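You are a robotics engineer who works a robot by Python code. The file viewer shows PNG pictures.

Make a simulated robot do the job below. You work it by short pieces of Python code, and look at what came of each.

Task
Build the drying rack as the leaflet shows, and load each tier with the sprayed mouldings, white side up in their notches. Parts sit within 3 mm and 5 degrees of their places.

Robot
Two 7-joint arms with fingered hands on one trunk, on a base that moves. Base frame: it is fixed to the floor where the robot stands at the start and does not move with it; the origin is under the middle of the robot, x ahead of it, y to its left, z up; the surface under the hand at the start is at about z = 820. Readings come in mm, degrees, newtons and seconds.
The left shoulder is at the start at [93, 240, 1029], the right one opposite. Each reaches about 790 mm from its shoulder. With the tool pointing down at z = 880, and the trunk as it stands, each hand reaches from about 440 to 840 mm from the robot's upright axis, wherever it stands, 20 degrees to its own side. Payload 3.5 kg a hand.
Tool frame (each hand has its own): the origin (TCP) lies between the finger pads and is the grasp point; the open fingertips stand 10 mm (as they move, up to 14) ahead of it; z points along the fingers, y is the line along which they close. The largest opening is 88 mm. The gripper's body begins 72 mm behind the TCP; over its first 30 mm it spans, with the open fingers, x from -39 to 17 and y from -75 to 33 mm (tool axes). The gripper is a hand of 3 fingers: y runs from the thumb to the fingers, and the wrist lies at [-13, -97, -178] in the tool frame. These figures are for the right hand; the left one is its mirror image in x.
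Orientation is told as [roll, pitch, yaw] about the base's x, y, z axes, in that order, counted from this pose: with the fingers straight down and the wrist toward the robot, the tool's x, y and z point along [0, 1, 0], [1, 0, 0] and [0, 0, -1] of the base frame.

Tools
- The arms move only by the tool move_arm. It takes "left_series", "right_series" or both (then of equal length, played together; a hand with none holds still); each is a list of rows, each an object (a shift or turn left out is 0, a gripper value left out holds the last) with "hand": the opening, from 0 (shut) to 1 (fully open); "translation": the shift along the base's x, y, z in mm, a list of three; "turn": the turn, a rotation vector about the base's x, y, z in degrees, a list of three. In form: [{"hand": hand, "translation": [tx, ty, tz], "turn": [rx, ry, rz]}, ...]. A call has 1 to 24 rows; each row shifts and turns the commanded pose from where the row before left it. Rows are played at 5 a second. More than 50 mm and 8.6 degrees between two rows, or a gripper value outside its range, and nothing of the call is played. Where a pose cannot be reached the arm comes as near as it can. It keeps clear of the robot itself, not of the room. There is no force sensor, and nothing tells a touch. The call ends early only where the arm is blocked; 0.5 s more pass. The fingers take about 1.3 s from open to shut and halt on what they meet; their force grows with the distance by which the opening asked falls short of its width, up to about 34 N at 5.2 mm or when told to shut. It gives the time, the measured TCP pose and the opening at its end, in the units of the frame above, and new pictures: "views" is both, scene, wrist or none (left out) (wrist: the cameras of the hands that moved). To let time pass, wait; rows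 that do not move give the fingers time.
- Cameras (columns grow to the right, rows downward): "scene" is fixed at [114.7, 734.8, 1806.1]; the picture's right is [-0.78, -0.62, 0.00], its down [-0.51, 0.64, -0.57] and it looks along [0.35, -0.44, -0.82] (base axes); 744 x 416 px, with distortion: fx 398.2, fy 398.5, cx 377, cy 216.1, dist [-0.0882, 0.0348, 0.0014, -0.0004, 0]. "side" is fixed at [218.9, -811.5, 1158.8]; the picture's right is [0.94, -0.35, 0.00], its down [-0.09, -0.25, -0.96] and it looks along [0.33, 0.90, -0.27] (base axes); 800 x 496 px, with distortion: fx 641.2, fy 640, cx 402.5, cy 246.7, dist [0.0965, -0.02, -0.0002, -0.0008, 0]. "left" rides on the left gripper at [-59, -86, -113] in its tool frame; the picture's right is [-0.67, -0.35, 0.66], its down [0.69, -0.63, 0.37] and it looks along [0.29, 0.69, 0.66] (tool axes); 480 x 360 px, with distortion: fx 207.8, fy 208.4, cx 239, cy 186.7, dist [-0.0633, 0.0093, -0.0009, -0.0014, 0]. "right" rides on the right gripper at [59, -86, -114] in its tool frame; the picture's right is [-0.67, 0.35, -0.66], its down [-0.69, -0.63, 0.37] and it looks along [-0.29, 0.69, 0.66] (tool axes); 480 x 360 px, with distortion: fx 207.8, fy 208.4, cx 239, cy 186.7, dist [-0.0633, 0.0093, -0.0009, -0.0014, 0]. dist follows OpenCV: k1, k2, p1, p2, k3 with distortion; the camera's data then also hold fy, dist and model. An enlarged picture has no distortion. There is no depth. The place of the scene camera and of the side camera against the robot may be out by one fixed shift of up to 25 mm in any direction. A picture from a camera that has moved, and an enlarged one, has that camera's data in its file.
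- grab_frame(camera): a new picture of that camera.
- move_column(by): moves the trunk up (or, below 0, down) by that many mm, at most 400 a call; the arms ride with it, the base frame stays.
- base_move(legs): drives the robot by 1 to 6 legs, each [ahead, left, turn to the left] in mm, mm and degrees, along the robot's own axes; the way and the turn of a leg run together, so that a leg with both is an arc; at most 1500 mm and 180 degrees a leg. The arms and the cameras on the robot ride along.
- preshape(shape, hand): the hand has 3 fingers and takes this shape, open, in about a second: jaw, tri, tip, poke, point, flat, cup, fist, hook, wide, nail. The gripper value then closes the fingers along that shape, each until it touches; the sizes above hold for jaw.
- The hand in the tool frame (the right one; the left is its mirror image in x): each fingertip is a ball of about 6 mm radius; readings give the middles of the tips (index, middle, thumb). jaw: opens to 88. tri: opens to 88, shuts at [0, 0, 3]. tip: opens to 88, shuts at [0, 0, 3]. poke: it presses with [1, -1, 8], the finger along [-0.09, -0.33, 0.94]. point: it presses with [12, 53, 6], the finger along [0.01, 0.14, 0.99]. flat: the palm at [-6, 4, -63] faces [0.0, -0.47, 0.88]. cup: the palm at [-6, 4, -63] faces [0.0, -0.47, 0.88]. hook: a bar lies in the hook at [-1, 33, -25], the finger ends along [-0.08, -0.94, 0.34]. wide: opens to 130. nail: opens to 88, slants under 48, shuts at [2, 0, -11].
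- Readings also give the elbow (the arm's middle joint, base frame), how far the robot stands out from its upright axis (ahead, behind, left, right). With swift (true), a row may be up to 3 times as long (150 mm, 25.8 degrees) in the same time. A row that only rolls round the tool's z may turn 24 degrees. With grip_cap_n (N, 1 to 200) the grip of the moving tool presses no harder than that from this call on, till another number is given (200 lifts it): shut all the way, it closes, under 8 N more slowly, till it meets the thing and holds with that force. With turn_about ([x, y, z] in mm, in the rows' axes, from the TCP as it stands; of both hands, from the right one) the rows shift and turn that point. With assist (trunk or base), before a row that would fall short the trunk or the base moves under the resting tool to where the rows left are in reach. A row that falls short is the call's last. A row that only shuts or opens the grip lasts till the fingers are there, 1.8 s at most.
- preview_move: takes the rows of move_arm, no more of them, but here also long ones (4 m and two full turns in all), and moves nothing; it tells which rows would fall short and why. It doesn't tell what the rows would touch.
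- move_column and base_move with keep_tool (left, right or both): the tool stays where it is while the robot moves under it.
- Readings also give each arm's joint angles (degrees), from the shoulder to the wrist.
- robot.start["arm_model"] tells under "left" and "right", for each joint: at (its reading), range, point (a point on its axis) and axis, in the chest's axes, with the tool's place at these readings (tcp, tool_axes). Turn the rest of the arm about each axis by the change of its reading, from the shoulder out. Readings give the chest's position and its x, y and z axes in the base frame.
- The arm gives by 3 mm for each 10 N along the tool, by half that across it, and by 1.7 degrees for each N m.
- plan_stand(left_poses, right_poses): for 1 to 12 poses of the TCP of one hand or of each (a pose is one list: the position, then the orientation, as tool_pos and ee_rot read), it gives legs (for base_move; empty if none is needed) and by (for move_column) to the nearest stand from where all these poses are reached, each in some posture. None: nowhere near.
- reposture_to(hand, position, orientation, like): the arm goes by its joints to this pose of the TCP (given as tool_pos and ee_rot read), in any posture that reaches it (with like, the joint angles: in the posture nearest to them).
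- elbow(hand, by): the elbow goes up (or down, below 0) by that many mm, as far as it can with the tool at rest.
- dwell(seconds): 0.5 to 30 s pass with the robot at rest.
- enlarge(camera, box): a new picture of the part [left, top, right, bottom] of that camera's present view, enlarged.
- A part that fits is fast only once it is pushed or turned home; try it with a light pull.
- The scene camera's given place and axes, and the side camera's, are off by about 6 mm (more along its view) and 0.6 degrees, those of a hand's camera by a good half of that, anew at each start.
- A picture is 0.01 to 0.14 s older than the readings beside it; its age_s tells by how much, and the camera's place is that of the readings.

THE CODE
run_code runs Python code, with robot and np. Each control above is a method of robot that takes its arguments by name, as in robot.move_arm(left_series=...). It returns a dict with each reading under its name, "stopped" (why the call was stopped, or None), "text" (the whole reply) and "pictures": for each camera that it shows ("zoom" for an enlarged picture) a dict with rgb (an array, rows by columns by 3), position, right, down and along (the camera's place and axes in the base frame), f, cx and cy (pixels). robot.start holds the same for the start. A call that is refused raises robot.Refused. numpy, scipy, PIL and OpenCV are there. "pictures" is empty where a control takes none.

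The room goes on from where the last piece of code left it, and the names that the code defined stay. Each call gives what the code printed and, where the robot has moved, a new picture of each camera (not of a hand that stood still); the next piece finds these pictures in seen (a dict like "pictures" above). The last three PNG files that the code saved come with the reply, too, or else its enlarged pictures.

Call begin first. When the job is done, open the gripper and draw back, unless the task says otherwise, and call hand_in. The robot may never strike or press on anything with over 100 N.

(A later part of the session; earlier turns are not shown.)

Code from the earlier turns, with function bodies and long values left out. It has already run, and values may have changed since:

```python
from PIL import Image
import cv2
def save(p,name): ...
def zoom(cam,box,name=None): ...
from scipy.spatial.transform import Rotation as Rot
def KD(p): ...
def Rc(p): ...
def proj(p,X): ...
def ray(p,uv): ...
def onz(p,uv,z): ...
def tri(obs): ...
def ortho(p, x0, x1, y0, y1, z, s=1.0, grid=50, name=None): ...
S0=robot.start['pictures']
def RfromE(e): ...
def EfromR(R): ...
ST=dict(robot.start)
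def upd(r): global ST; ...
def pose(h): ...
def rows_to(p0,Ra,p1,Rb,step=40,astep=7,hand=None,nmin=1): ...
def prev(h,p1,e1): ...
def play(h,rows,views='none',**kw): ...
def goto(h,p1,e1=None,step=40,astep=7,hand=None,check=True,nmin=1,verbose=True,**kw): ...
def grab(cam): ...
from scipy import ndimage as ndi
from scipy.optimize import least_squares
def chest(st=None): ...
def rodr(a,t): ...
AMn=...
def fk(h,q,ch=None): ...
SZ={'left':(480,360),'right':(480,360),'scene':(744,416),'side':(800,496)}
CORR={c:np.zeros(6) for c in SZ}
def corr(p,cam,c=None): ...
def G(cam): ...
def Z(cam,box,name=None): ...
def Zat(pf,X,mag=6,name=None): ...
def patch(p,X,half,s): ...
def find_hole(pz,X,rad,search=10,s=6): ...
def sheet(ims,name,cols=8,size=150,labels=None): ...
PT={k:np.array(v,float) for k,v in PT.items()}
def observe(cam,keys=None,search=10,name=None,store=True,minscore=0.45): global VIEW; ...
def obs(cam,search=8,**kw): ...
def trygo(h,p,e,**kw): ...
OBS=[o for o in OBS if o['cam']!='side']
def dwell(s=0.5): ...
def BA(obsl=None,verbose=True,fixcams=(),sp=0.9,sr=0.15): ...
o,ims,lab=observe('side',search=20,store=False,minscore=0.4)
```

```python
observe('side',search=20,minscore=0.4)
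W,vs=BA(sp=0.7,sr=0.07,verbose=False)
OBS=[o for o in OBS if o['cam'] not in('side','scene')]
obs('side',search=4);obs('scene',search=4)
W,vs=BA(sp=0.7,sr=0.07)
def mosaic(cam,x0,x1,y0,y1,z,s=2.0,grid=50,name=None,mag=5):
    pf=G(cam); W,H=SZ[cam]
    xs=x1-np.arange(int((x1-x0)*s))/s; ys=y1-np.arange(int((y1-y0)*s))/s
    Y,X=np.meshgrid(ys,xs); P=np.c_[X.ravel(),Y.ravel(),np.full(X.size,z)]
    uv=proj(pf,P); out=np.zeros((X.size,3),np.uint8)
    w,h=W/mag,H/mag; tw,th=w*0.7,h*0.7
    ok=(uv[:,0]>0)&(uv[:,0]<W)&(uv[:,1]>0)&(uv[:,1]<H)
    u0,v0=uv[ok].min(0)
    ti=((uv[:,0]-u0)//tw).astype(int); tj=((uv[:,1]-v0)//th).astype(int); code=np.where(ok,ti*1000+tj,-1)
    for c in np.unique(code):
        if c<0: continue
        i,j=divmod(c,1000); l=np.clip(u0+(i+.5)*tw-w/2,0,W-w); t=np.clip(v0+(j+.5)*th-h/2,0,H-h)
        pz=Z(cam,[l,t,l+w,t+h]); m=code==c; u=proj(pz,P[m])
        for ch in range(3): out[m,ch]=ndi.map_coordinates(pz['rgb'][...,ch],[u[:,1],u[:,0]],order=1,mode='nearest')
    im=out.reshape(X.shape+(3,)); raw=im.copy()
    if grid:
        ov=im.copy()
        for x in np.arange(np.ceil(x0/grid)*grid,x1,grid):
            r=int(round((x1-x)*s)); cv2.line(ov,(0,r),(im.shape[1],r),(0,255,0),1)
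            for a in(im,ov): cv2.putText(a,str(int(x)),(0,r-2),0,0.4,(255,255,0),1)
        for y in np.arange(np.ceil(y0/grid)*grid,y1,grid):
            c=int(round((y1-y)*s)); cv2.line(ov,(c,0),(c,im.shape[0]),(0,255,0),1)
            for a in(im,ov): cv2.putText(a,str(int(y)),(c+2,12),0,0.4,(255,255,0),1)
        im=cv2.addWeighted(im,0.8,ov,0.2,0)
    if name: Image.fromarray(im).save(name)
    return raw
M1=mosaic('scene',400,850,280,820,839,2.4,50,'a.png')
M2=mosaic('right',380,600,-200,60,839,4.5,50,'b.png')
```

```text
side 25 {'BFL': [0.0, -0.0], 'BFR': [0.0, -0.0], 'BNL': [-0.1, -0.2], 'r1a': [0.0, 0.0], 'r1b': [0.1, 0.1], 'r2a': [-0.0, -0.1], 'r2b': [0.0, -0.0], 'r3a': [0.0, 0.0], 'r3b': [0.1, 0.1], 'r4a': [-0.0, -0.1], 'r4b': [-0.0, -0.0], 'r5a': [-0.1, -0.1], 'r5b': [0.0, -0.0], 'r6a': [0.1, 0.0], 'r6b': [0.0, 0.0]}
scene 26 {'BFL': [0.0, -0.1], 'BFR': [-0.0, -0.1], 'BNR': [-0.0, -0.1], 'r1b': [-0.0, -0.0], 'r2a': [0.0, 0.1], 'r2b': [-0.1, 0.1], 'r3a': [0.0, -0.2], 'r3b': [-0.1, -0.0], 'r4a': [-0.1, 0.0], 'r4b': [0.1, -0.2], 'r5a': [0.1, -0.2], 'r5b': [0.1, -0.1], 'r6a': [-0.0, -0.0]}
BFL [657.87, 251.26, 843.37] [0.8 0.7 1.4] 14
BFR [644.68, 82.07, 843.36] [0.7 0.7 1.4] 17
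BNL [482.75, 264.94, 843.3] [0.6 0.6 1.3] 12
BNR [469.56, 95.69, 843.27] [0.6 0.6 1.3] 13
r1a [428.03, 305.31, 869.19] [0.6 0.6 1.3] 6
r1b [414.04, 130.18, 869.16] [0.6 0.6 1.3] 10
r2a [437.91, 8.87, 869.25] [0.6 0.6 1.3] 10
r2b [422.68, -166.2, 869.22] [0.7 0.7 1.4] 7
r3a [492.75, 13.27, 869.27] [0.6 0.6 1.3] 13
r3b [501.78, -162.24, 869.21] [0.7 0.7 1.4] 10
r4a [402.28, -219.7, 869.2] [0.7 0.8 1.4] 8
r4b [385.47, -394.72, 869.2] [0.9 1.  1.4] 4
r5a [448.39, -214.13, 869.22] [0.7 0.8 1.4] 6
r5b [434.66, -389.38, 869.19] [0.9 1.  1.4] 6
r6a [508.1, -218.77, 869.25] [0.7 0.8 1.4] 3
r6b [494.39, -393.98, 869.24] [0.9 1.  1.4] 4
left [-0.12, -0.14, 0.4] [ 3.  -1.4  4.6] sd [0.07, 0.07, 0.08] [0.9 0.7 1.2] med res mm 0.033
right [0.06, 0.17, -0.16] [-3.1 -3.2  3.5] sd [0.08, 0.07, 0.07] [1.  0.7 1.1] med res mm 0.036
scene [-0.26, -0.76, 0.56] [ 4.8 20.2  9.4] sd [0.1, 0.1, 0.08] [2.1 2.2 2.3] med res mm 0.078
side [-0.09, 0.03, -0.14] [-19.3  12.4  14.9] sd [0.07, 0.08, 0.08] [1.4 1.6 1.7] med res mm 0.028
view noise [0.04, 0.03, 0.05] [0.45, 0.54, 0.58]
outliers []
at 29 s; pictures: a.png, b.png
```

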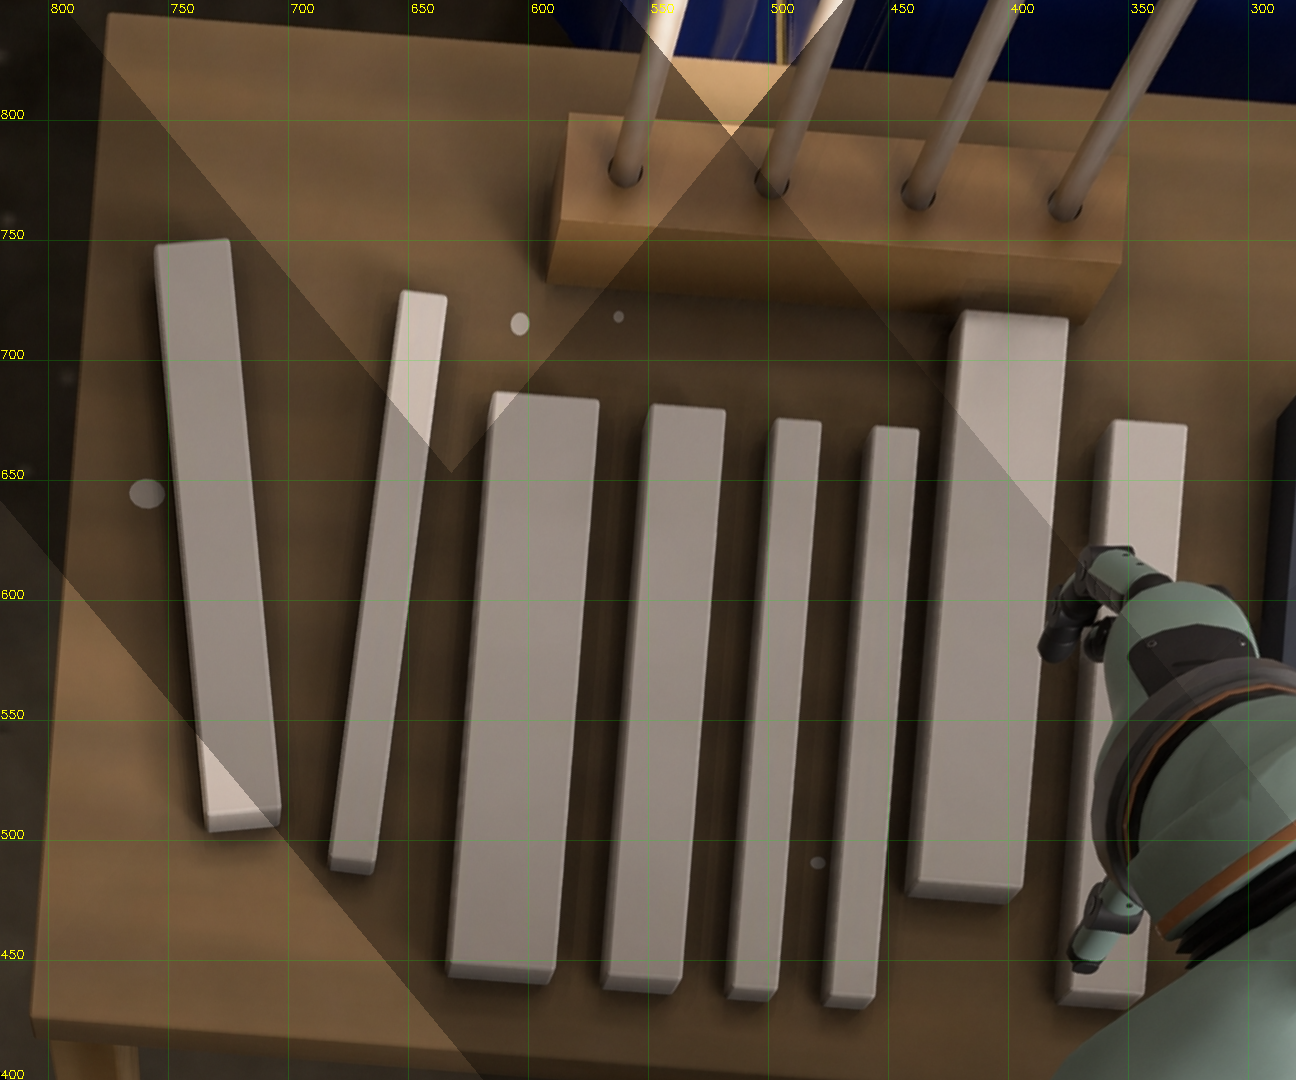

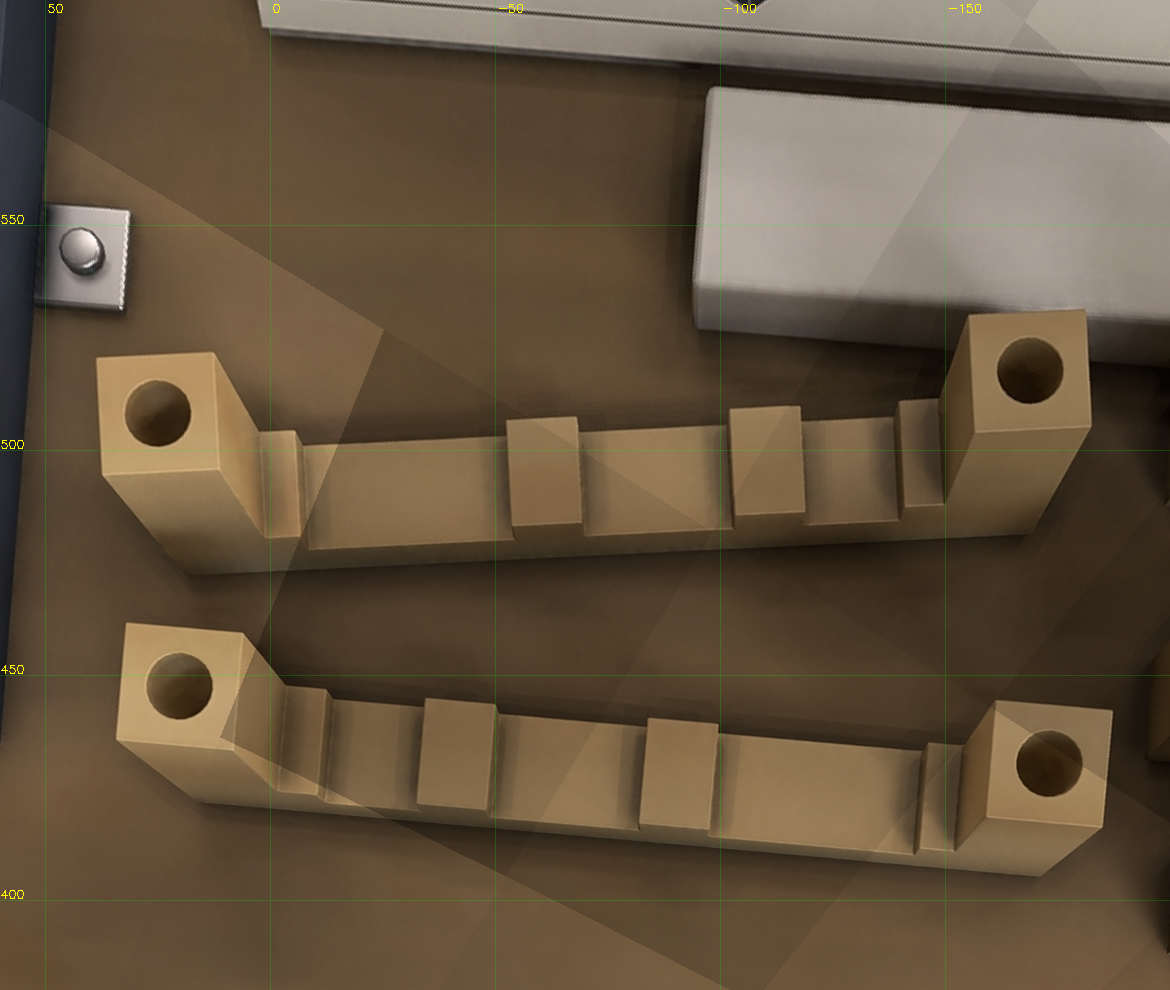

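```python
def mark(p,Xs,col=(0,255,0),im=None,r=2):
    im=p['rgb'].copy() if im is None else im
    for u in proj(p,Xs):
        if abs(u).max()<5000: cv2.circle(im,(int(u[0]*16),int(u[1]*16)),r*16,col,1,cv2.LINE_AA,4)
    return im
def lines(p,segs,col=(0,255,0),im=None):
    im=p['rgb'].copy() if im is None else im
    for a,b in segs:
        u=proj(p,np.linspace(a,b,8))
        if abs(u).max()<5000: cv2.polylines(im,[np.round(u*16).astype(np.int32)],False,col,1,cv2.LINE_AA,4)
    return im
def put(im,name,sc=1):
    if sc!=1: im=cv2.resize(im,None,fx=sc,fy=sc,interpolation=cv2.INTER_CUBIC)
    Image.fromarray(im).save(name)
z1=Z('side',[400,110,490,240],'a.png'); z2=Z('scene',[180,160,300,260],'b.png'); z3=Z('left',[150,60,290,170],'c.png')
```

```text
at 29 s; pictures: a.png, b.png, c.png
```

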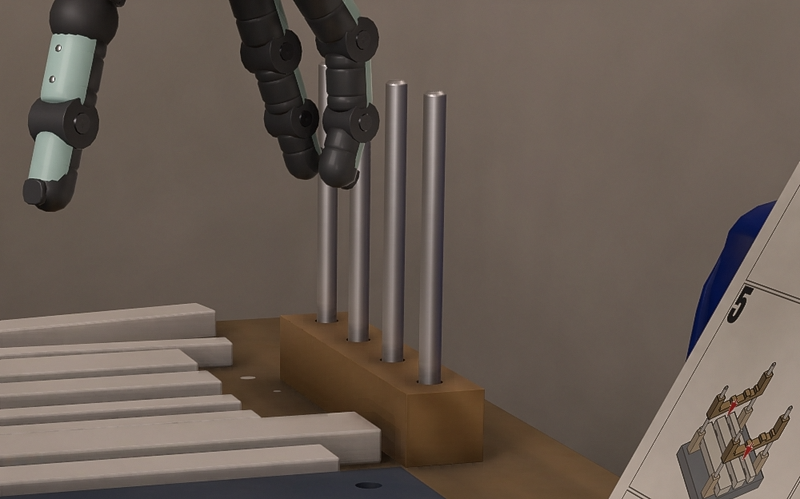

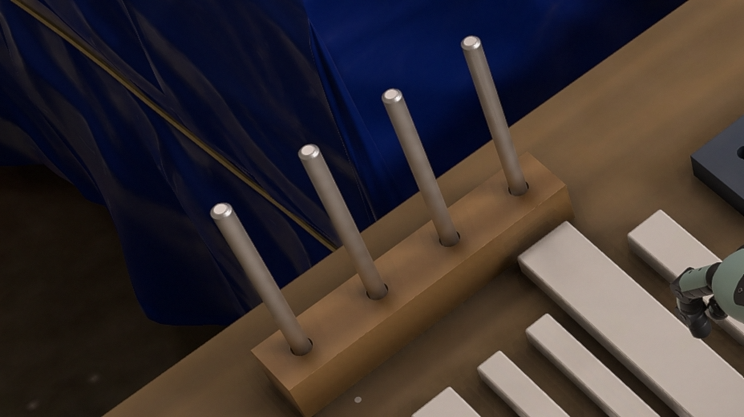

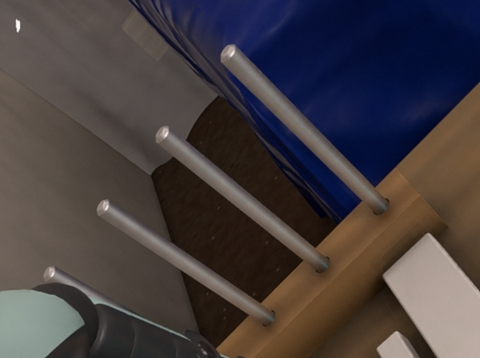

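```python
tops=[[(z1,[435,92.5]),(z2,[471,41]),(z3,[229,50])],[(z1,[397,82]),(z2,[392,94.5]),(z3,[162.5,132])],[(z1,[361,72]),(z2,[309,150]),(z3,[103,206])],[(z1,[328.5,63]),(z2,[221,209]),(z3,[49,272])]]
feet=[[(z1,[429.5,381.5]),(z2,[518.5,188]),(z3,[380,205])],[(z1,[392.5,359]),(z2,[449.5,238.5]),(z3,[321,264])],[(z1,[358,339.5]),(z2,[376.5,290.5]),(z3,[267,317])],[(z1,[326.5,320.5]),(z2,[301,346])]]
RODT=[]
for t,f in zip(tops,feet):
    a=tri(t); print(a,tri(f)); RODT.append(a[0])
print('W1 corner top',tri([(z1,[380,428]),(z2,[567,222]),(z3,[429,233])]))
print('holder corner',tri([(z1,[407,394]),(z2,[567,185])]),tri([(z1,[407,464]),(z2,[571,221])]))
print('dia',23/z1['f']*((RODT[0]-z1['position'])@z1['along']))
zz=Z('side',[355,320,515,420],'a.png')
```

```text
(array([ 750.3,  383.4, 1013.2]), [0.3, 0.2, 0.1]) (array([750.6, 384.6, 860. ]), [0.5, 0.7, 1.1])
(array([ 755.2,  443.5, 1013.1]), [0.2, 0.2, 0.2]) (array([755.2, 444.6, 860.1]), [0.5, 0.8, 1.1])
(array([ 759.6,  503.4, 1013.2]), [0.3, 0.5, 0.4]) (array([760.2, 504.3, 860.2]), [1.0, 0.4, 1.3])
(array([ 764.4,  563.2, 1013.3]), [0.4, 0.3, 0.4]) (array([764.6, 563.6, 859.5]), [0.1, 0.1])
W1 corner top (array([717. , 374.9, 838.2]), [1.0, 0.7, 0.2])
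holder corner (array([726.3, 360.7, 859.2]), [0.5, 0.5]) (array([728.1, 365. , 819.6]), [1.4, 1.4])
dia 11.93887014852116
at 29 s; pictures: a.png
```

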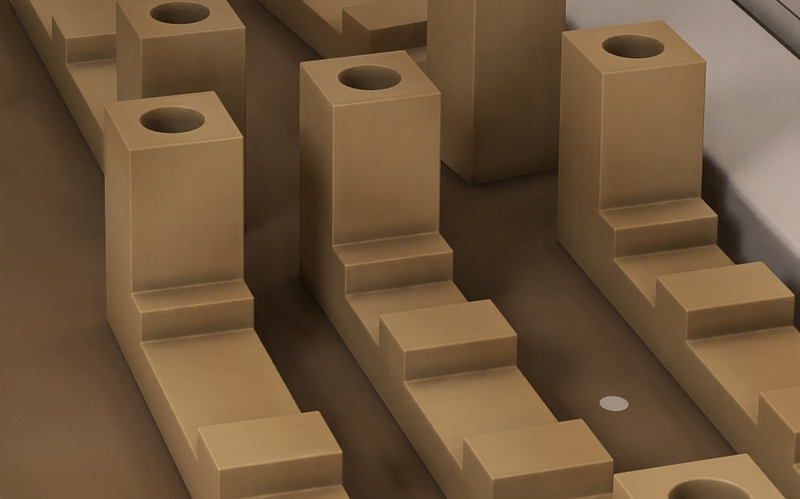

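```python
def onplane(p,uv,P0,n):
    d=ray(p,uv); o=np.array(p['position']); return o+d*(((P0-o)@n)/(d@n))[:,None]
def railframe(a,b):
    u=(a-b);u[2]=0;u/=np.linalg.norm(u); v=np.cross([0,0,1],u); c=(a+b)/2; return c,u,v
c,u,v=railframe(PT['r5a'],PT['r5b'])
P=onplane(zz,[(332,105),(300,62),(333,246),(345,264),(346,294),(380,315),(406,350),(408,381),(464,437),(300,276)],c+12*v,v)
print(np.c_[(P-c)@u,P[:,2]])
c,u,v=railframe(PT['r4a'],PT['r4b'])
P=onplane(zz,[(131,150),(104,101),(133,292),(140,311),(142,342),(198,427),(220,469),(107,321)],c+12*v,v)
print(np.c_[(P-c)@u,P[:,2]])
# leaflet plane
ps=G('scene'); pd=G('side')
z4=Z('scene',[345,10,485,170]); z5=Z('side',[470,90,800,470])
LB=tri([(z4,[312,395]),(z5,proj(z5,onz(pd,[470,292],822))[0])]); LT=tri([(z4,[227,171]),(z5,proj(z5,onz(pd,[575,108.5],1100))[0])]); LB2=tri([(z4,[503,244]),(z5,proj(z5,onz(pd,[656,455],822))[0])])
print(LB,LT,LB2)
o=LT[0]; e1=LB2[0]-LB[0]; e2=LB[0]-LT[0]
def planeview(cam,o,e1,e2,s,name,mag=4):
    pf=G(cam); W,H=SZ[cam]; n1=int(np.linalg.norm(e1)*s); n2=int(np.linalg.norm(e2)*s)
    A,B=np.meshgrid(np.arange(n1)/n1,np.arange(n2)/n2); P=o+A.reshape(-1,1)*e1+B.reshape(-1,1)*e2
    uv=proj(pf,P); out=np.zeros((len(P),3),np.uint8); w,h=W/mag,H/mag; tw,th=w*0.7,h*0.7
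    ok=(uv[:,0]>0)&(uv[:,0]<W)&(uv[:,1]>0)&(uv[:,1]<H); u0,v0=uv[ok].min(0)
    code=np.where(ok,((uv[:,0]-u0)//tw).astype(int)*1000+((uv[:,1]-v0)//th).astype(int),-1)
    for c in np.unique(code):
        if c<0: continue
        i,j=divmod(c,1000); l=np.clip(u0+(i+.5)*tw-w/2,0,W-w); t=np.clip(v0+(j+.5)*th-h/2,0,H-h)
        pz=Z(cam,[l,t,l+w,t+h]); m=code==c; u=proj(pz,P[m])
        for ch in range(3): out[m,ch]=ndi.map_coordinates(pz['rgb'][...,ch],[u[:,1],u[:,0]],order=1,mode='nearest')
    im=out.reshape(n2,n1,3); put(im,name); return im
LF=planeview('side',o,e1,e2,4,'a.png',6)
```

```text
[[ 76.2 869.4]
 [ 98.9 869.6]
 [ 74.9 838. ]
 [ 66.6 837.8]
 [ 65.8 831.4]
 [ 43.6 837.8]
 [ 27.4 838.4]
 [ 25.9 832.4]
 [ -6.2 837.8]
 [ 98.5 819.6]]
[[ 73.3 870.4]
 [ 98.1 870.3]
 [ 73.  839.2]
 [ 66.9 838.1]
 [ 65.4 832. ]
 [ 19.3 838.2]
 [  2.9 838.6]
 [ 98.3 819.9]]
(array([606.1,   5.8, 824.2]), [0.4, 0.4]) (array([ 754.5,   -7.6, 1084.3]), [0.6, 0.6]) (array([ 571.9, -414.2,  823.7]), [0.5, 0.5])
at 29 s; pictures: a.png
```

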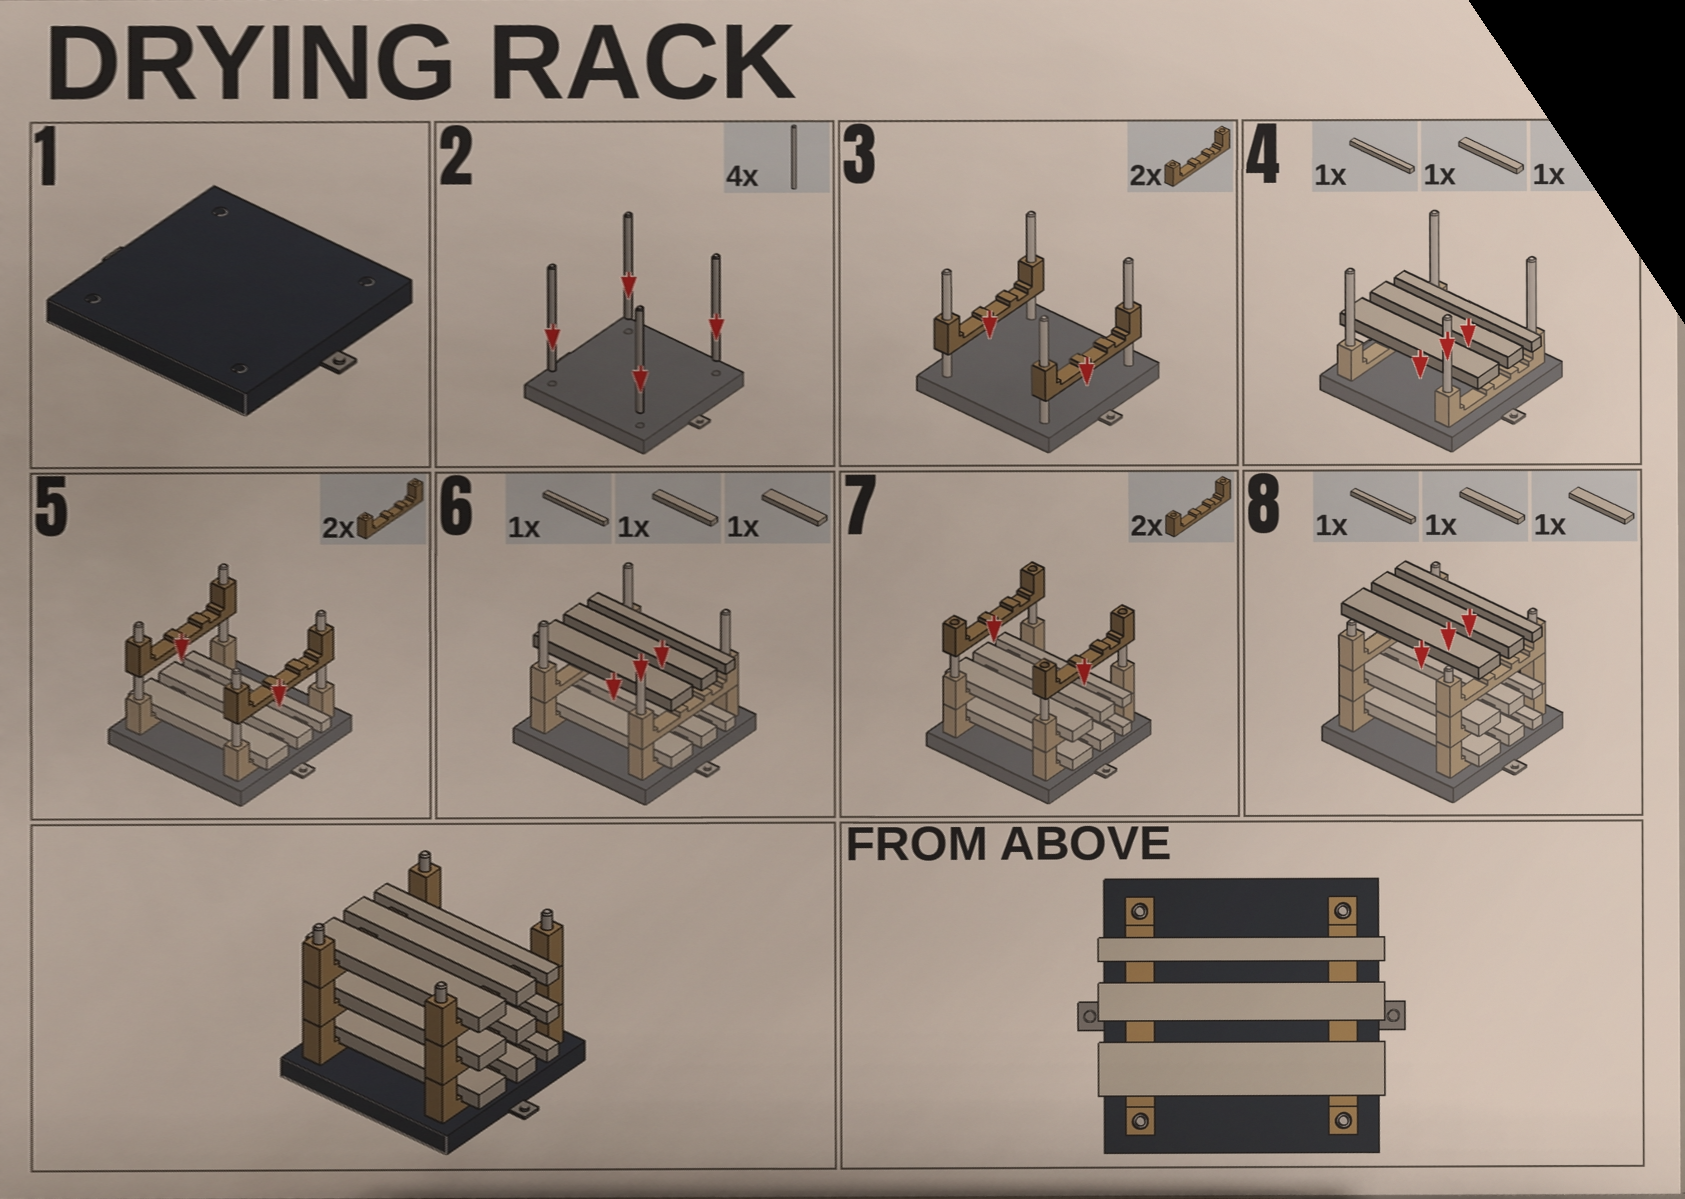

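```python
TZ=819.3; BZ=843.3
RC=(PT['BFL']+PT['BFR']+PT['BNL']+PT['BNR'])/4
U=(PT['BFL']+PT['BFR']-PT['BNL']-PT['BNR']);U[2]=0;U/=np.linalg.norm(U); V=np.cross([0,0,1],U); PSI=np.degrees(np.arctan2(U[1],U[0])); EZ=np.array([0,0,1.])
print(RC,PSI)
z6=Z('scene',[400,150,700,416],'a.png'); z7=Z('side',[0,150,400,496],'b.png')
ps=G('scene');pd=G('side')
print('table corners',onz(ps,[[237,403],[144,284],[521,133]],TZ))
```

```text
[563.7 173.5 843.3] -4.458366397389029
table corners [[ 435.6  807.6  819.3]
 [ 857.9  774.3  819.3]
 [ 339.7 -401.2  819.3]]
at 29 s; pictures: a.png, b.png
```

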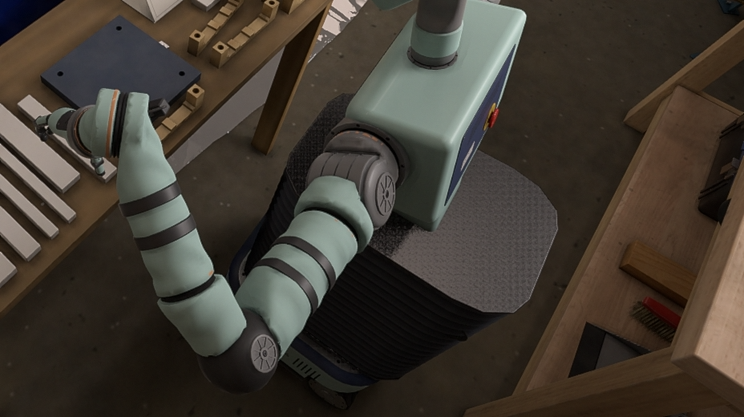

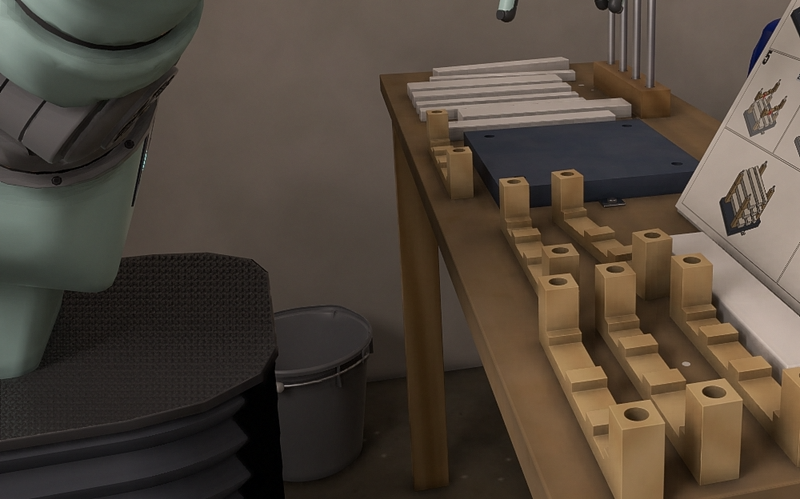

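```python
for z in(650,700,750,800):
    print(z,'scene',onz(z6,[(344,93),(305,133),(540,185),(557,207),(555,232),(530,300),(510,312),(487,313)],z)[:,:2].round().tolist())
    print('   side',onz(z7,[(120,255),(235,255),(255,260),(268,272),(277,353),(262,378),(215,400),(100,432)],z)[:,:2].round().tolist())
print('floor',onz(z6,[(228,283),(345,408),(262,152)],0).round(), onz(z7,[(430,488),(320,480)],0).round())
print('shelf',onz(z6,[(625,122),(660,88),(500,412)],800).round())
```

```text
650 scene [[210.0, -234.0], [227.0, -76.0], [-234.0, -281.0], [-279.0, -251.0], [-292.0, -190.0], [-296.0, -15.0], [-274.0, 32.0], [-240.0, 62.0]]
   side [[29.0, 534.0], [177.0, 479.0], [202.0, 451.0], [216.0, 403.0], [215.0, 172.0], [198.0, 122.0], [152.0, 94.0], [52.0, 73.0]]
700 scene [[205.0, -191.0], [222.0, -40.0], [-219.0, -236.0], [-262.0, -207.0], [-275.0, -149.0], [-279.0, 18.0], [-257.0, 63.0], [-225.0, 91.0]]
   side [[47.0, 399.0], [180.0, 349.0], [202.0, 324.0], [215.0, 281.0], [214.0, 74.0], [198.0, 29.0], [158.0, 4.0], [68.0, -15.0]]
750 scene [[201.0, -149.0], [216.0, -4.0], [-204.0, -191.0], [-245.0, -163.0], [-257.0, -108.0], [-261.0, 51.0], [-240.0, 94.0], [-210.0, 121.0]]
   side [[65.0, 265.0], [182.0, 220.0], [202.0, 198.0], [214.0, 160.0], [213.0, -24.0], [199.0, -64.0], [163.0, -86.0], [83.0, -103.0]]
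800 scene [[196.0, -106.0], [211.0, 32.0], [-189.0, -146.0], [-228.0, -120.0], [-240.0, -67.0], [-244.0, 85.0], [-224.0, 126.0], [-195.0, 151.0]]
   side [[83.0, 130.0], [185.0, 91.0], [203.0, 72.0], [213.0, 38.0], [212.0, -122.0], [200.0, -157.0], [168.0, -176.0], [99.0, -191.0]]
floor [[ 215.   84.    0.]
 [-223.  171.    0.]
 [ 376. -377.    0.]] [[478. 778.   0.]
 [279. 879.   0.]]
shelf [[-280. -402.  800.]
 [-317. -542.  800.]
 [-262.  284.  800.]]
at 29 s; pictures: none, as the robot has not moved
```

```python
def grip(h,val,cap=None,n=1):
    kw={} if cap is None else {'grip_cap_n':cap}
    return upd(robot.move_arm(**{h+'_series':[{'hand':float(val)}]*n},**kw))
goto('right',[440,-200,1050],[0,0,-15])
ims=[];lab=[]
for sh in('jaw','tri','tip'):
    upd(robot.preshape(shape=sh,hand='right'))
    for w in(52,32,14):
        grip('right',w/88); print(sh,w,ST['right_gripper_width'],ST['right_fingertips'])
        pz=Zat(G('side'),pose('right')[0]+[0,0,35],3.5); ims.append(pz['rgb'][:,150:650]);lab.append(sh+str(w))
upd(robot.preshape(shape='jaw',hand='right'))
sheet(ims,'a.png',3,480,lab)
```

```text
right at [438.8, -200.1, 1050.5] [0.2, 0.1, -15.0] w 87.6 err [-1.2 -0.1  0.5]
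jaw 52 50.0 [[5.0, 31.3, 3.7], [-8.5, 31.8, 3.2], [0.1, -30.6, 1.8]]
jaw 32 30.1 [[4.6, 21.9, 3.6], [-9.1, 22.1, 4.2], [0.0, -22.2, 2.4]]
jaw 14 11.7 [[6.1, 12.0, 2.5], [-9.1, 11.8, 3.2], [-0.3, -12.1, 2.5]]
tri 52 51.6 [[7.6, 31.4, 2.3], [-6.2, 33.0, 3.2], [0.2, -30.6, 2.7]]
tri 32 31.0 [[6.5, 20.9, 3.7], [-6.9, 21.7, 2.8], [-0.2, -23.0, 3.0]]
tri 14 12.3 [[6.7, 12.1, 3.5], [-7.2, 11.8, 1.9], [-0.4, -12.6, 2.3]]
tip 52 52.1 [[0.4, 30.9, 4.0], [-7.7, -2.6, -40.2], [-0.4, -33.1, 1.5]]
tip 32 29.0 [[0.3, 21.9, 3.5], [-7.4, -2.3, -38.8], [-0.3, -22.4, 2.9]]
tip 14 10.7 [[1.3, 8.1, 2.5], [-6.3, -2.6, -40.8], [1.5, -6.7, 0.7]]
at 46 s; pictures: scene, right, side, a.png
```

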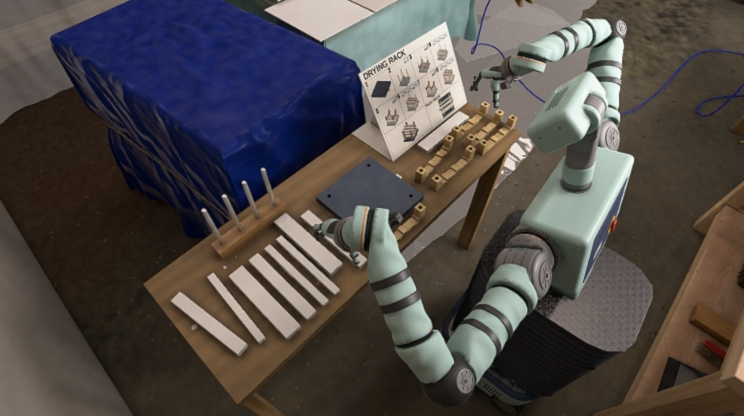

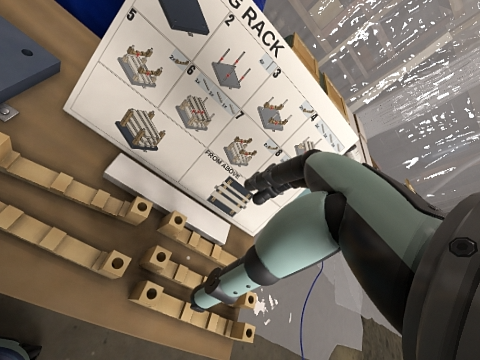

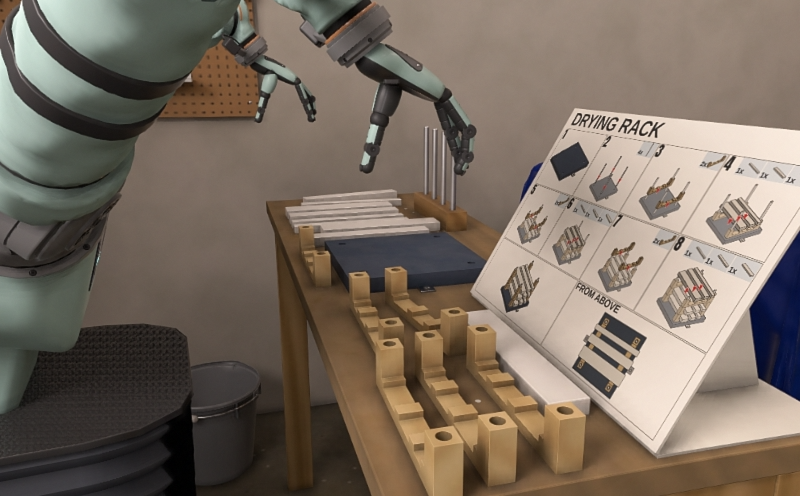

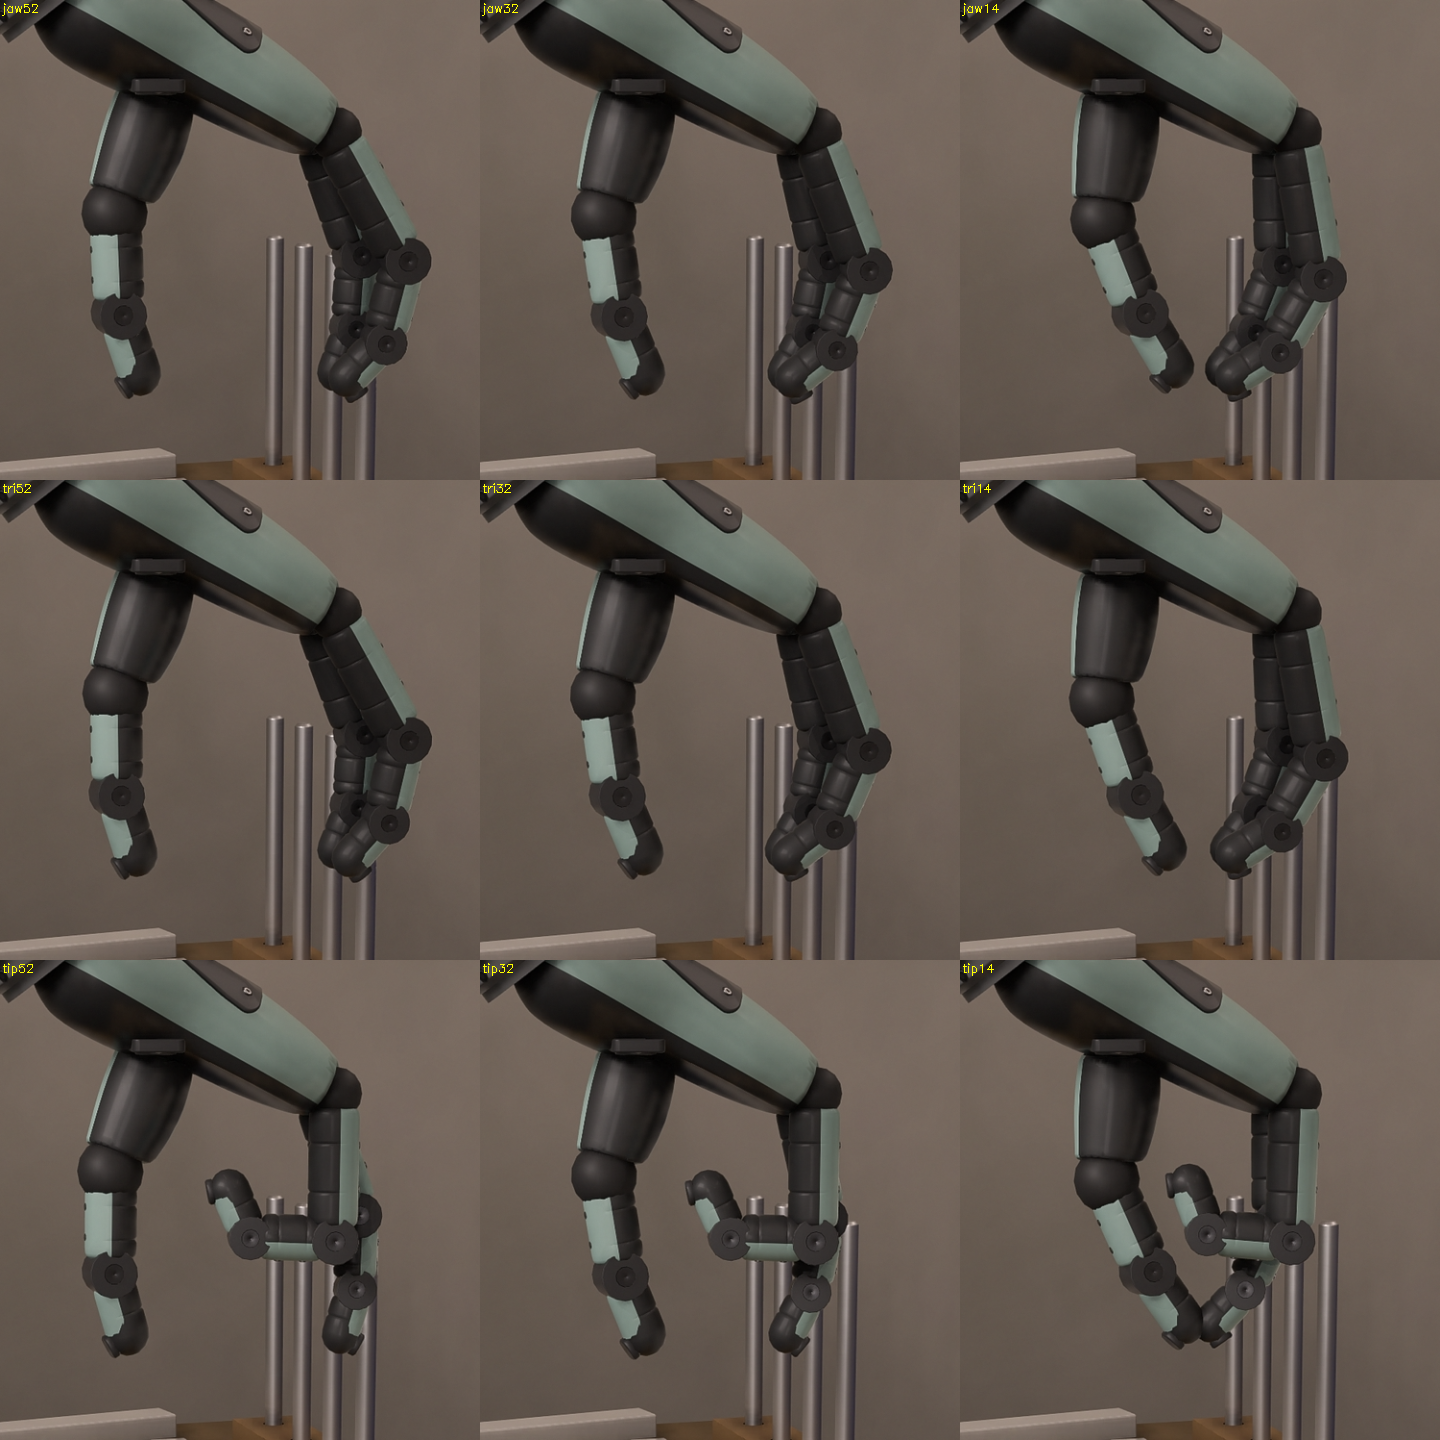

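```python
def chest_for(bx,by,hd,dz=0):
    cp,cR=chest(); x,y,h0=ST['robot x, y, heading']
    Rz=Rot.from_euler('z',hd-h0,degrees=True).as_matrix()
    return Rz@(cp-[x,y,0])+[bx,by,dz],Rz@cR
def ik(h,p,R,q0,ch=None,iters=60,margin=3):
    m=AMn[h]; q=np.array(q0,float); lo=m['rng'][:,0]+margin; hi=m['rng'][:,1]-margin
    for it in range(iters):
        pp,RR,pts,axs=fk(h,q,ch)
        e=np.r_[(p-pp)/200,Rot.from_matrix(R@RR.T).as_rotvec()]
        if np.linalg.norm(e)<2e-3: break
        J=np.r_[np.cross(axs,pp-pts).T/200,axs.T]
        n=np.linalg.norm(e); 
        if n>0.4: e=e*0.4/n
        dq=J.T@np.linalg.solve(J@J.T+1e-3*np.eye(6),e)
        blk=((q<=lo)&(dq<0))|((q>=hi)&(dq>0))
        if blk.any():
            J[:,blk]=0; dq=J.T@np.linalg.solve(J@J.T+1e-3*np.eye(6),e)
        q=np.clip(q+np.degrees(dq),lo,hi)
    pp,RR,pts,axs=fk(h,q,ch)
    return q,np.linalg.norm(p-pp)+np.linalg.norm(Rot.from_matrix(R@RR.T).as_rotvec(degrees=True)),pts
def iktest(h,poses,ch,q0=None,pr=True):
    q=np.array(q0 if q0 is not None else ST[h+'_joint angles'],float); out=[]
    for P in poses:
        q,e,pts=ik(h,np.array(P[:3],float),RfromE(P[3:]),q,ch); out.append(e)
        if pr: print('  ',np.round(P).tolist(),'err %.1f'%e,np.round(q).tolist(),'elbow',np.round(pts[3]).tolist())
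    return out
poses=[[750,383,995,0,0,0],[764,563,1040,0,0,15],[658,251,1030,0,0,0],[645,82,1030,0,0,-20],[483,265,1030,0,0,-20],[470,96,990,0,0,-30]]
for b in((130,250,-4.5),(130,150,-4.5),(140,330,-4.5)):
    print(b); iktest('left',poses,chest_for(*b))
print(robot.plan_stand(left_poses=poses)['text'])
```

```text
(130, 250, -4.5)
   [750, 383, 995, 0, 0, 0] err 276.3 [-63.0, 139.0, 131.0, 98.0, 97.0, -110.0, 98.0] elbow [430.0, 671.0, 1161.0]
   [764, 563, 1040, 0, 0, 15] err 0.1 [-63.0, 135.0, 100.0, 83.0, 108.0, -93.0, 77.0] elbow [423.0, 685.0, 1148.0]
   [658, 251, 1030, 0, 0, 0] err 143.5 [-4.0, 144.0, 49.0, 115.0, 113.0, -60.0, 107.0] elbow [354.0, 634.0, 1264.0]
   [645, 82, 1030, 0, 0, -20] err 490.4 [30.0, 144.0, 10.0, 108.0, 111.0, -25.0, 99.0] elbow [266.0, 656.0, 1275.0]
   [483, 265, 1030, 0, 0, -20] err 47.2 [-26.0, 144.0, 90.0, 132.0, 122.0, -86.0, 113.0] elbow [398.0, 630.0, 1239.0]
   [470, 96, 990, 0, 0, -30] err 262.1 [15.0, 144.0, 57.0, 132.0, 108.0, -49.0, 115.0] elbow [295.0, 637.0, 1283.0]
(130, 150, -4.5)
   [750, 383, 995, 0, 0, 0] err 0.0 [-32.0, 141.0, 54.0, 93.0, 115.0, -62.0, 66.0] elbow [414.0, 552.0, 1206.0]
   [764, 563, 1040, 0, 0, 15] err 0.0 [-31.0, 131.0, 51.0, 75.0, 122.0, -72.0, 53.0] elbow [385.0, 594.0, 1186.0]
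   [658, 251, 1030, 0, 0, 0] err 50.8 [-63.0, 144.0, 115.0, 109.0, 110.0, -108.0, 108.0] elbow [453.0, 548.0, 1153.0]
   [645, 82, 1030, 0, 0, -20] err 218.3 [-17.0, 144.0, 73.0, 110.0, 109.0, -78.0, 103.0] elbow [382.0, 530.0, 1251.0]
   [483, 265, 1030, 0, 0, -20] err 0.3 [-15.0, 129.0, 78.0, 141.0, 129.0, -83.0, 96.0] elbow [349.0, 593.0, 1216.0]
   [470, 96, 990, 0, 0, -30] err 101.5 [2.0, 144.0, 35.0, 141.0, -11.0, 6.0, 169.0] elbow [340.0, 539.0, 1268.0]
(140, 330, -4.5)
   [750, 383, 995, 0, 0, 0] err 89.7 [-63.0, 144.0, 104.0, 106.0, 95.0, -88.0, 100.0] elbow [465.0, 728.0, 1148.0]
   [764, 563, 1040, 0, 0, 15] err 0.1 [-62.0, 142.0, 102.0, 87.0, 108.0, -100.0, 92.0] elbow [458.0, 736.0, 1151.0]
   [658, 251, 1030, 0, 0, 0] err 319.9 [25.0, 144.0, 18.0, 118.0, 112.0, -44.0, 114.0] elbow [289.0, 731.0, 1277.0]
   [645, 82, 1030, 0, 0, -20] err 260.8 [-39.0, 144.0, 67.0, 120.0, 161.0, 2.0, -10.0] elbow [441.0, 717.0, 1201.0]
   [483, 265, 1030, 0, 0, -20] err 240.0 [-63.0, 144.0, 138.0, 125.0, 112.0, -108.0, 133.0] elbow [456.0, 731.0, 1162.0]
   [470, 96, 990, 0, 0, -30] err 368.4 [-10.0, 144.0, 83.0, 126.0, 106.0, -81.0, 136.0] elbow [369.0, 709.0, 1265.0]
legs: [[150.0, 150.0, 0.0]]
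by: 0.0
at 46 s; pictures: scene, side
```

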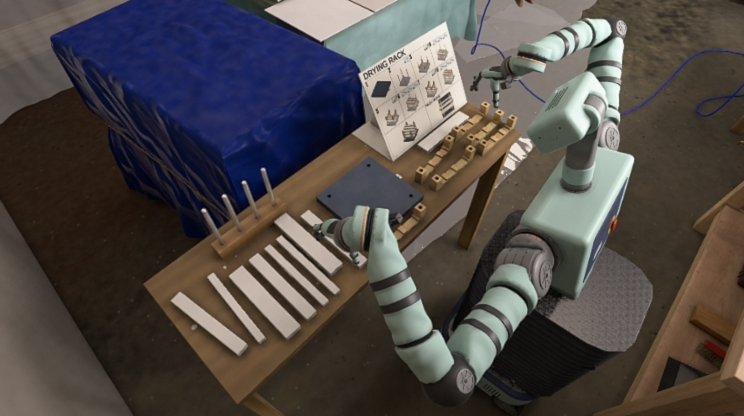

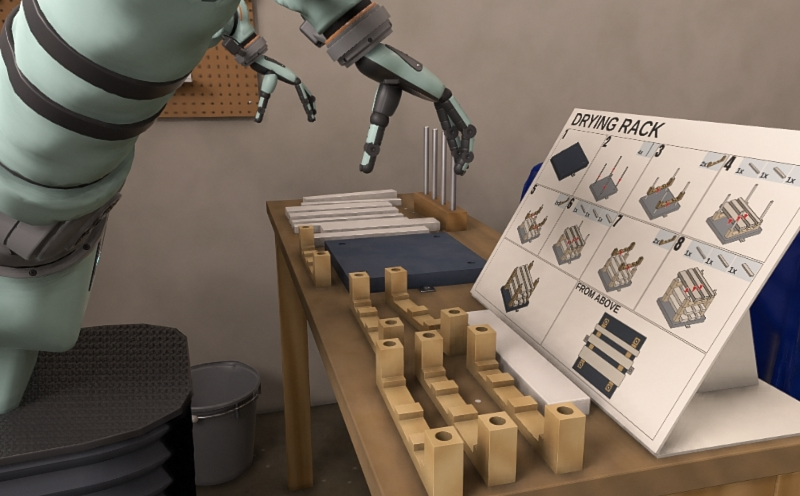

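```python
rng=np.random.default_rng(0)
def marg(h,q):
    r=AMn[h]['rng']; return np.minimum(q-r[:,0],r[:,1]-q).min()
def sv(h,q,ch=None):
    pp,RR,pts,axs=fk(h,q,ch); J=np.r_[np.cross(axs,pp-pts).T/200,axs.T]; return np.linalg.svd(J)[1][-1]
def allik(h,P,ch,n=60):
    r=AMn[h]['rng']; S=[]
    for i in range(n):
        q,e,pts=ik(h,np.array(P[:3],float),RfromE(P[3:]),rng.uniform(r[:,0],r[:,1]),ch,iters=40)
        if e<1.5 and all(np.abs(q-s[0]).max()>20 for s in S): S.append((q,marg(h,q),sv(h,q,ch),pts[3]))
    return sorted(S,key=lambda s:-s[1])
ch=chest_for(125,130,-4.5)
for P in poses:
    print(P)
    for q,m,s,e in allik('left',P,ch)[:7]: print('   ',np.round(q).astype(int).tolist(),'m %.0f sv %.2f'%(m,s),np.round(e))
```

```text
[750, 383, 995, 0, 0, 0]
    [74, 68, -22, 100, 101, -119, 81] m 44 sv 0.41 [ 478.  563. 1019.]
    [134, 85, -109, 102, 106, -69, 70] m 36 sv 0.38 [ 423.  568. 1185.]
    [105, -10, 71, 102, -8, -128, -3] m 13 sv 0.57 [ 517.  198. 1015.]
    [108, -11, 75, 102, 80, 125, 86] m 12 sv 0.46 [ 514.  192. 1025.]
    [153, 2, 136, 101, -73, -63, -48] m 11 sv 0.35 [ 451.  200. 1233.]
    [-46, 136, 71, 91, -107, 69, -153] m 11 sv 0.36 [ 413.  553. 1176.]
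    [154, 2, 137, 101, 72, 62, 99] m 10 sv 0.35 [ 450.  203. 1236.]
[764, 563, 1040, 0, 0, 15]
    [108, 18, 75, 81, -15, -121, -4] m 41 sv 0.48 [ 560.  329. 1070.]
    [126, 16, 98, 81, -48, -95, -24] m 39 sv 0.42 [ 540.  302. 1149.]
    [118, 16, 87, 81, 78, 107, 96] m 39 sv 0.46 [ 552.  309. 1113.]
    [70, 68, 1, 79, 95, -130, 67] m 34 sv 0.41 [ 465.  576. 1016.]
    [139, 20, 114, 81, -71, -77, -33] m 31 sv 0.37 [ 514.  307. 1209.]
    [100, 21, 63, 81, 6, -134, 11] m 30 sv 0.51 [ 562.  357. 1033.]
    [99, 22, 62, 81, 88, 135, 92] m 29 sv 0.44 [ 562.  360. 1030.]
[658, 251, 1030, 0, 0, 0]
    [110, 72, -60, 118, 116, -114, 113] m 26 sv 0.41 [ 486.  532. 1137.]
    [120, 74, -73, 118, -132, 105, -137] m 26 sv 0.51 [ 471.  534. 1168.]
    [143, 75, -103, 118, -117, 86, -127] m 26 sv 0.47 [ 438.  523. 1227.]
    [132, 76, -89, 118, 113, -94, 105] m 26 sv 0.49 [ 454.  530. 1199.]
    [99, 66, -45, 117, -153, 129, -154] m 11 sv 0.46 [ 505.  523. 1097.]
    [162, 70, -126, 118, -105, 69, -122] m 8 sv 0.40 [ 408.  498. 1274.]
    [88, 54, -28, 117, 133, -161, 137] m 3 sv 0.39 [ 529.  491. 1035.]
[645, 82, 1030, 0, 0, -20]
    [108, 40, -50, 104, 110, -123, 108] m 40 sv 0.48 [ 556.  392. 1096.]
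    [126, 49, -76, 104, 110, -95, 100] m 40 sv 0.49 [ 525.  411. 1183.]
    [113, 44, -58, 104, -145, 113, -149] m 19 sv 0.53 [ 548.  402. 1124.]
    [165, 41, -128, 104, 125, -46, 78] m 5 sv 0.31 [ 417.  353. 1315.]
    [166, 41, -128, 104, -79, 46, -127] m 4 sv 0.30 [ 415.  352. 1316.]
    [95, 25, -31, 103, 161, 157, 166] m 3 sv 0.58 [ 560.  342. 1017.]
[483, 265, 1030, 0, 0, -20]
    [-28, 124, 90, 141, 129, -88, 95] m 3 sv 0.44 [ 347.  592. 1190.]
    [-28, 124, 90, 141, -103, 89, -137] m 3 sv 0.51 [ 347.  592. 1190.]
[470, 96, 990, 0, 0, -30]
    [107, 37, -47, 137, 130, -140, 145] m 7 sv 0.44 [ 559.  375. 1087.]
    [125, 49, -66, 138, -131, 105, -117] m 6 sv 0.52 [ 525.  410. 1183.]
    [167, 51, -108, 138, -104, 56, -97] m 3 sv 0.33 [ 401.  399. 1320.]
    [167, 51, -109, 138, 106, -56, 113] m 3 sv 0.33 [ 400.  399. 1321.]
at 46 s; pictures: none, as the robot has not moved
```

```python
def base_to(x,y,hd,**kw):
    x0,y0,h0=ST['robot x, y, heading']; c,s=np.cos(np.radians(h0)),np.sin(np.radians(h0))
    dx,dy=x-x0,y-y0; legs=[]
    legs.append([float(c*dx+s*dy),float(-s*dx+c*dy),0.0])
    if abs(hd-h0)>0.8: legs.append([0.,0.,float(hd-h0)])
    r=upd(robot.base_move(legs=legs,**kw)); print('base',ST['robot x, y, heading'],'L',ST['left_tool_pos'],'R',ST['right_tool_pos']); return r
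goto('right',[400,-200,1120],[0,0,0])
goto('left',[450,420,1100],[0,0,0])
print(ST['left_joint angles'])
for q,m,s,e in allik('left',[470,400,1100,0,0,0],chest())[:9]: print('   ',np.round(q).astype(int).tolist(),'m %.0f sv %.2f'%(m,s),np.round(e))
```

```text
right at [402.0, -198.7, 1120.2] [0.3, -0.2, 0.0] w 87.4 err [2.  1.3 0.2]
left at [450.9, 418.5, 1099.6] [-0.2, 0.0, 0.1] w 88.1 err [ 0.9 -1.5 -0.4]
[-20.2, 104.7, 73.9, 103.4, 132.5, -105.6, 58.2]
    [3, 109, 48, 102, 132, -101, 58] m 32 sv 0.44 [ 145.  517. 1137.]
    [92, 113, -43, 108, 132, -98, 57] m 32 sv 0.29 [ 139.  516. 1148.]
    [47, 101, 12, 105, 132, -114, 66] m 32 sv 0.15 [ 172.  524. 1105.]
    [141, 6, 91, 109, 49, 125, 52] m 29 sv 0.56 [ 359.  135. 1206.]
    [134, 7, 84, 109, -30, -137, -32] m 27 sv 0.60 [ 378.  144. 1178.]
    [144, 112, -94, 109, 129, -100, 58] m 26 sv 0.48 [ 143.  518. 1142.]
    [60, 83, 14, 106, -159, 148, 148] m 5 sv 0.36 [ 239.  512. 1044.]
    [51, 97, 11, 105, -130, 121, 168] m 4 sv 0.20 [ 187.  524. 1089.]
    [167, 112, -117, 109, 128, -101, 59] m 3 sv 0.51 [ 144.  519. 1140.]
at 49 s; pictures: scene, right, left, side
```

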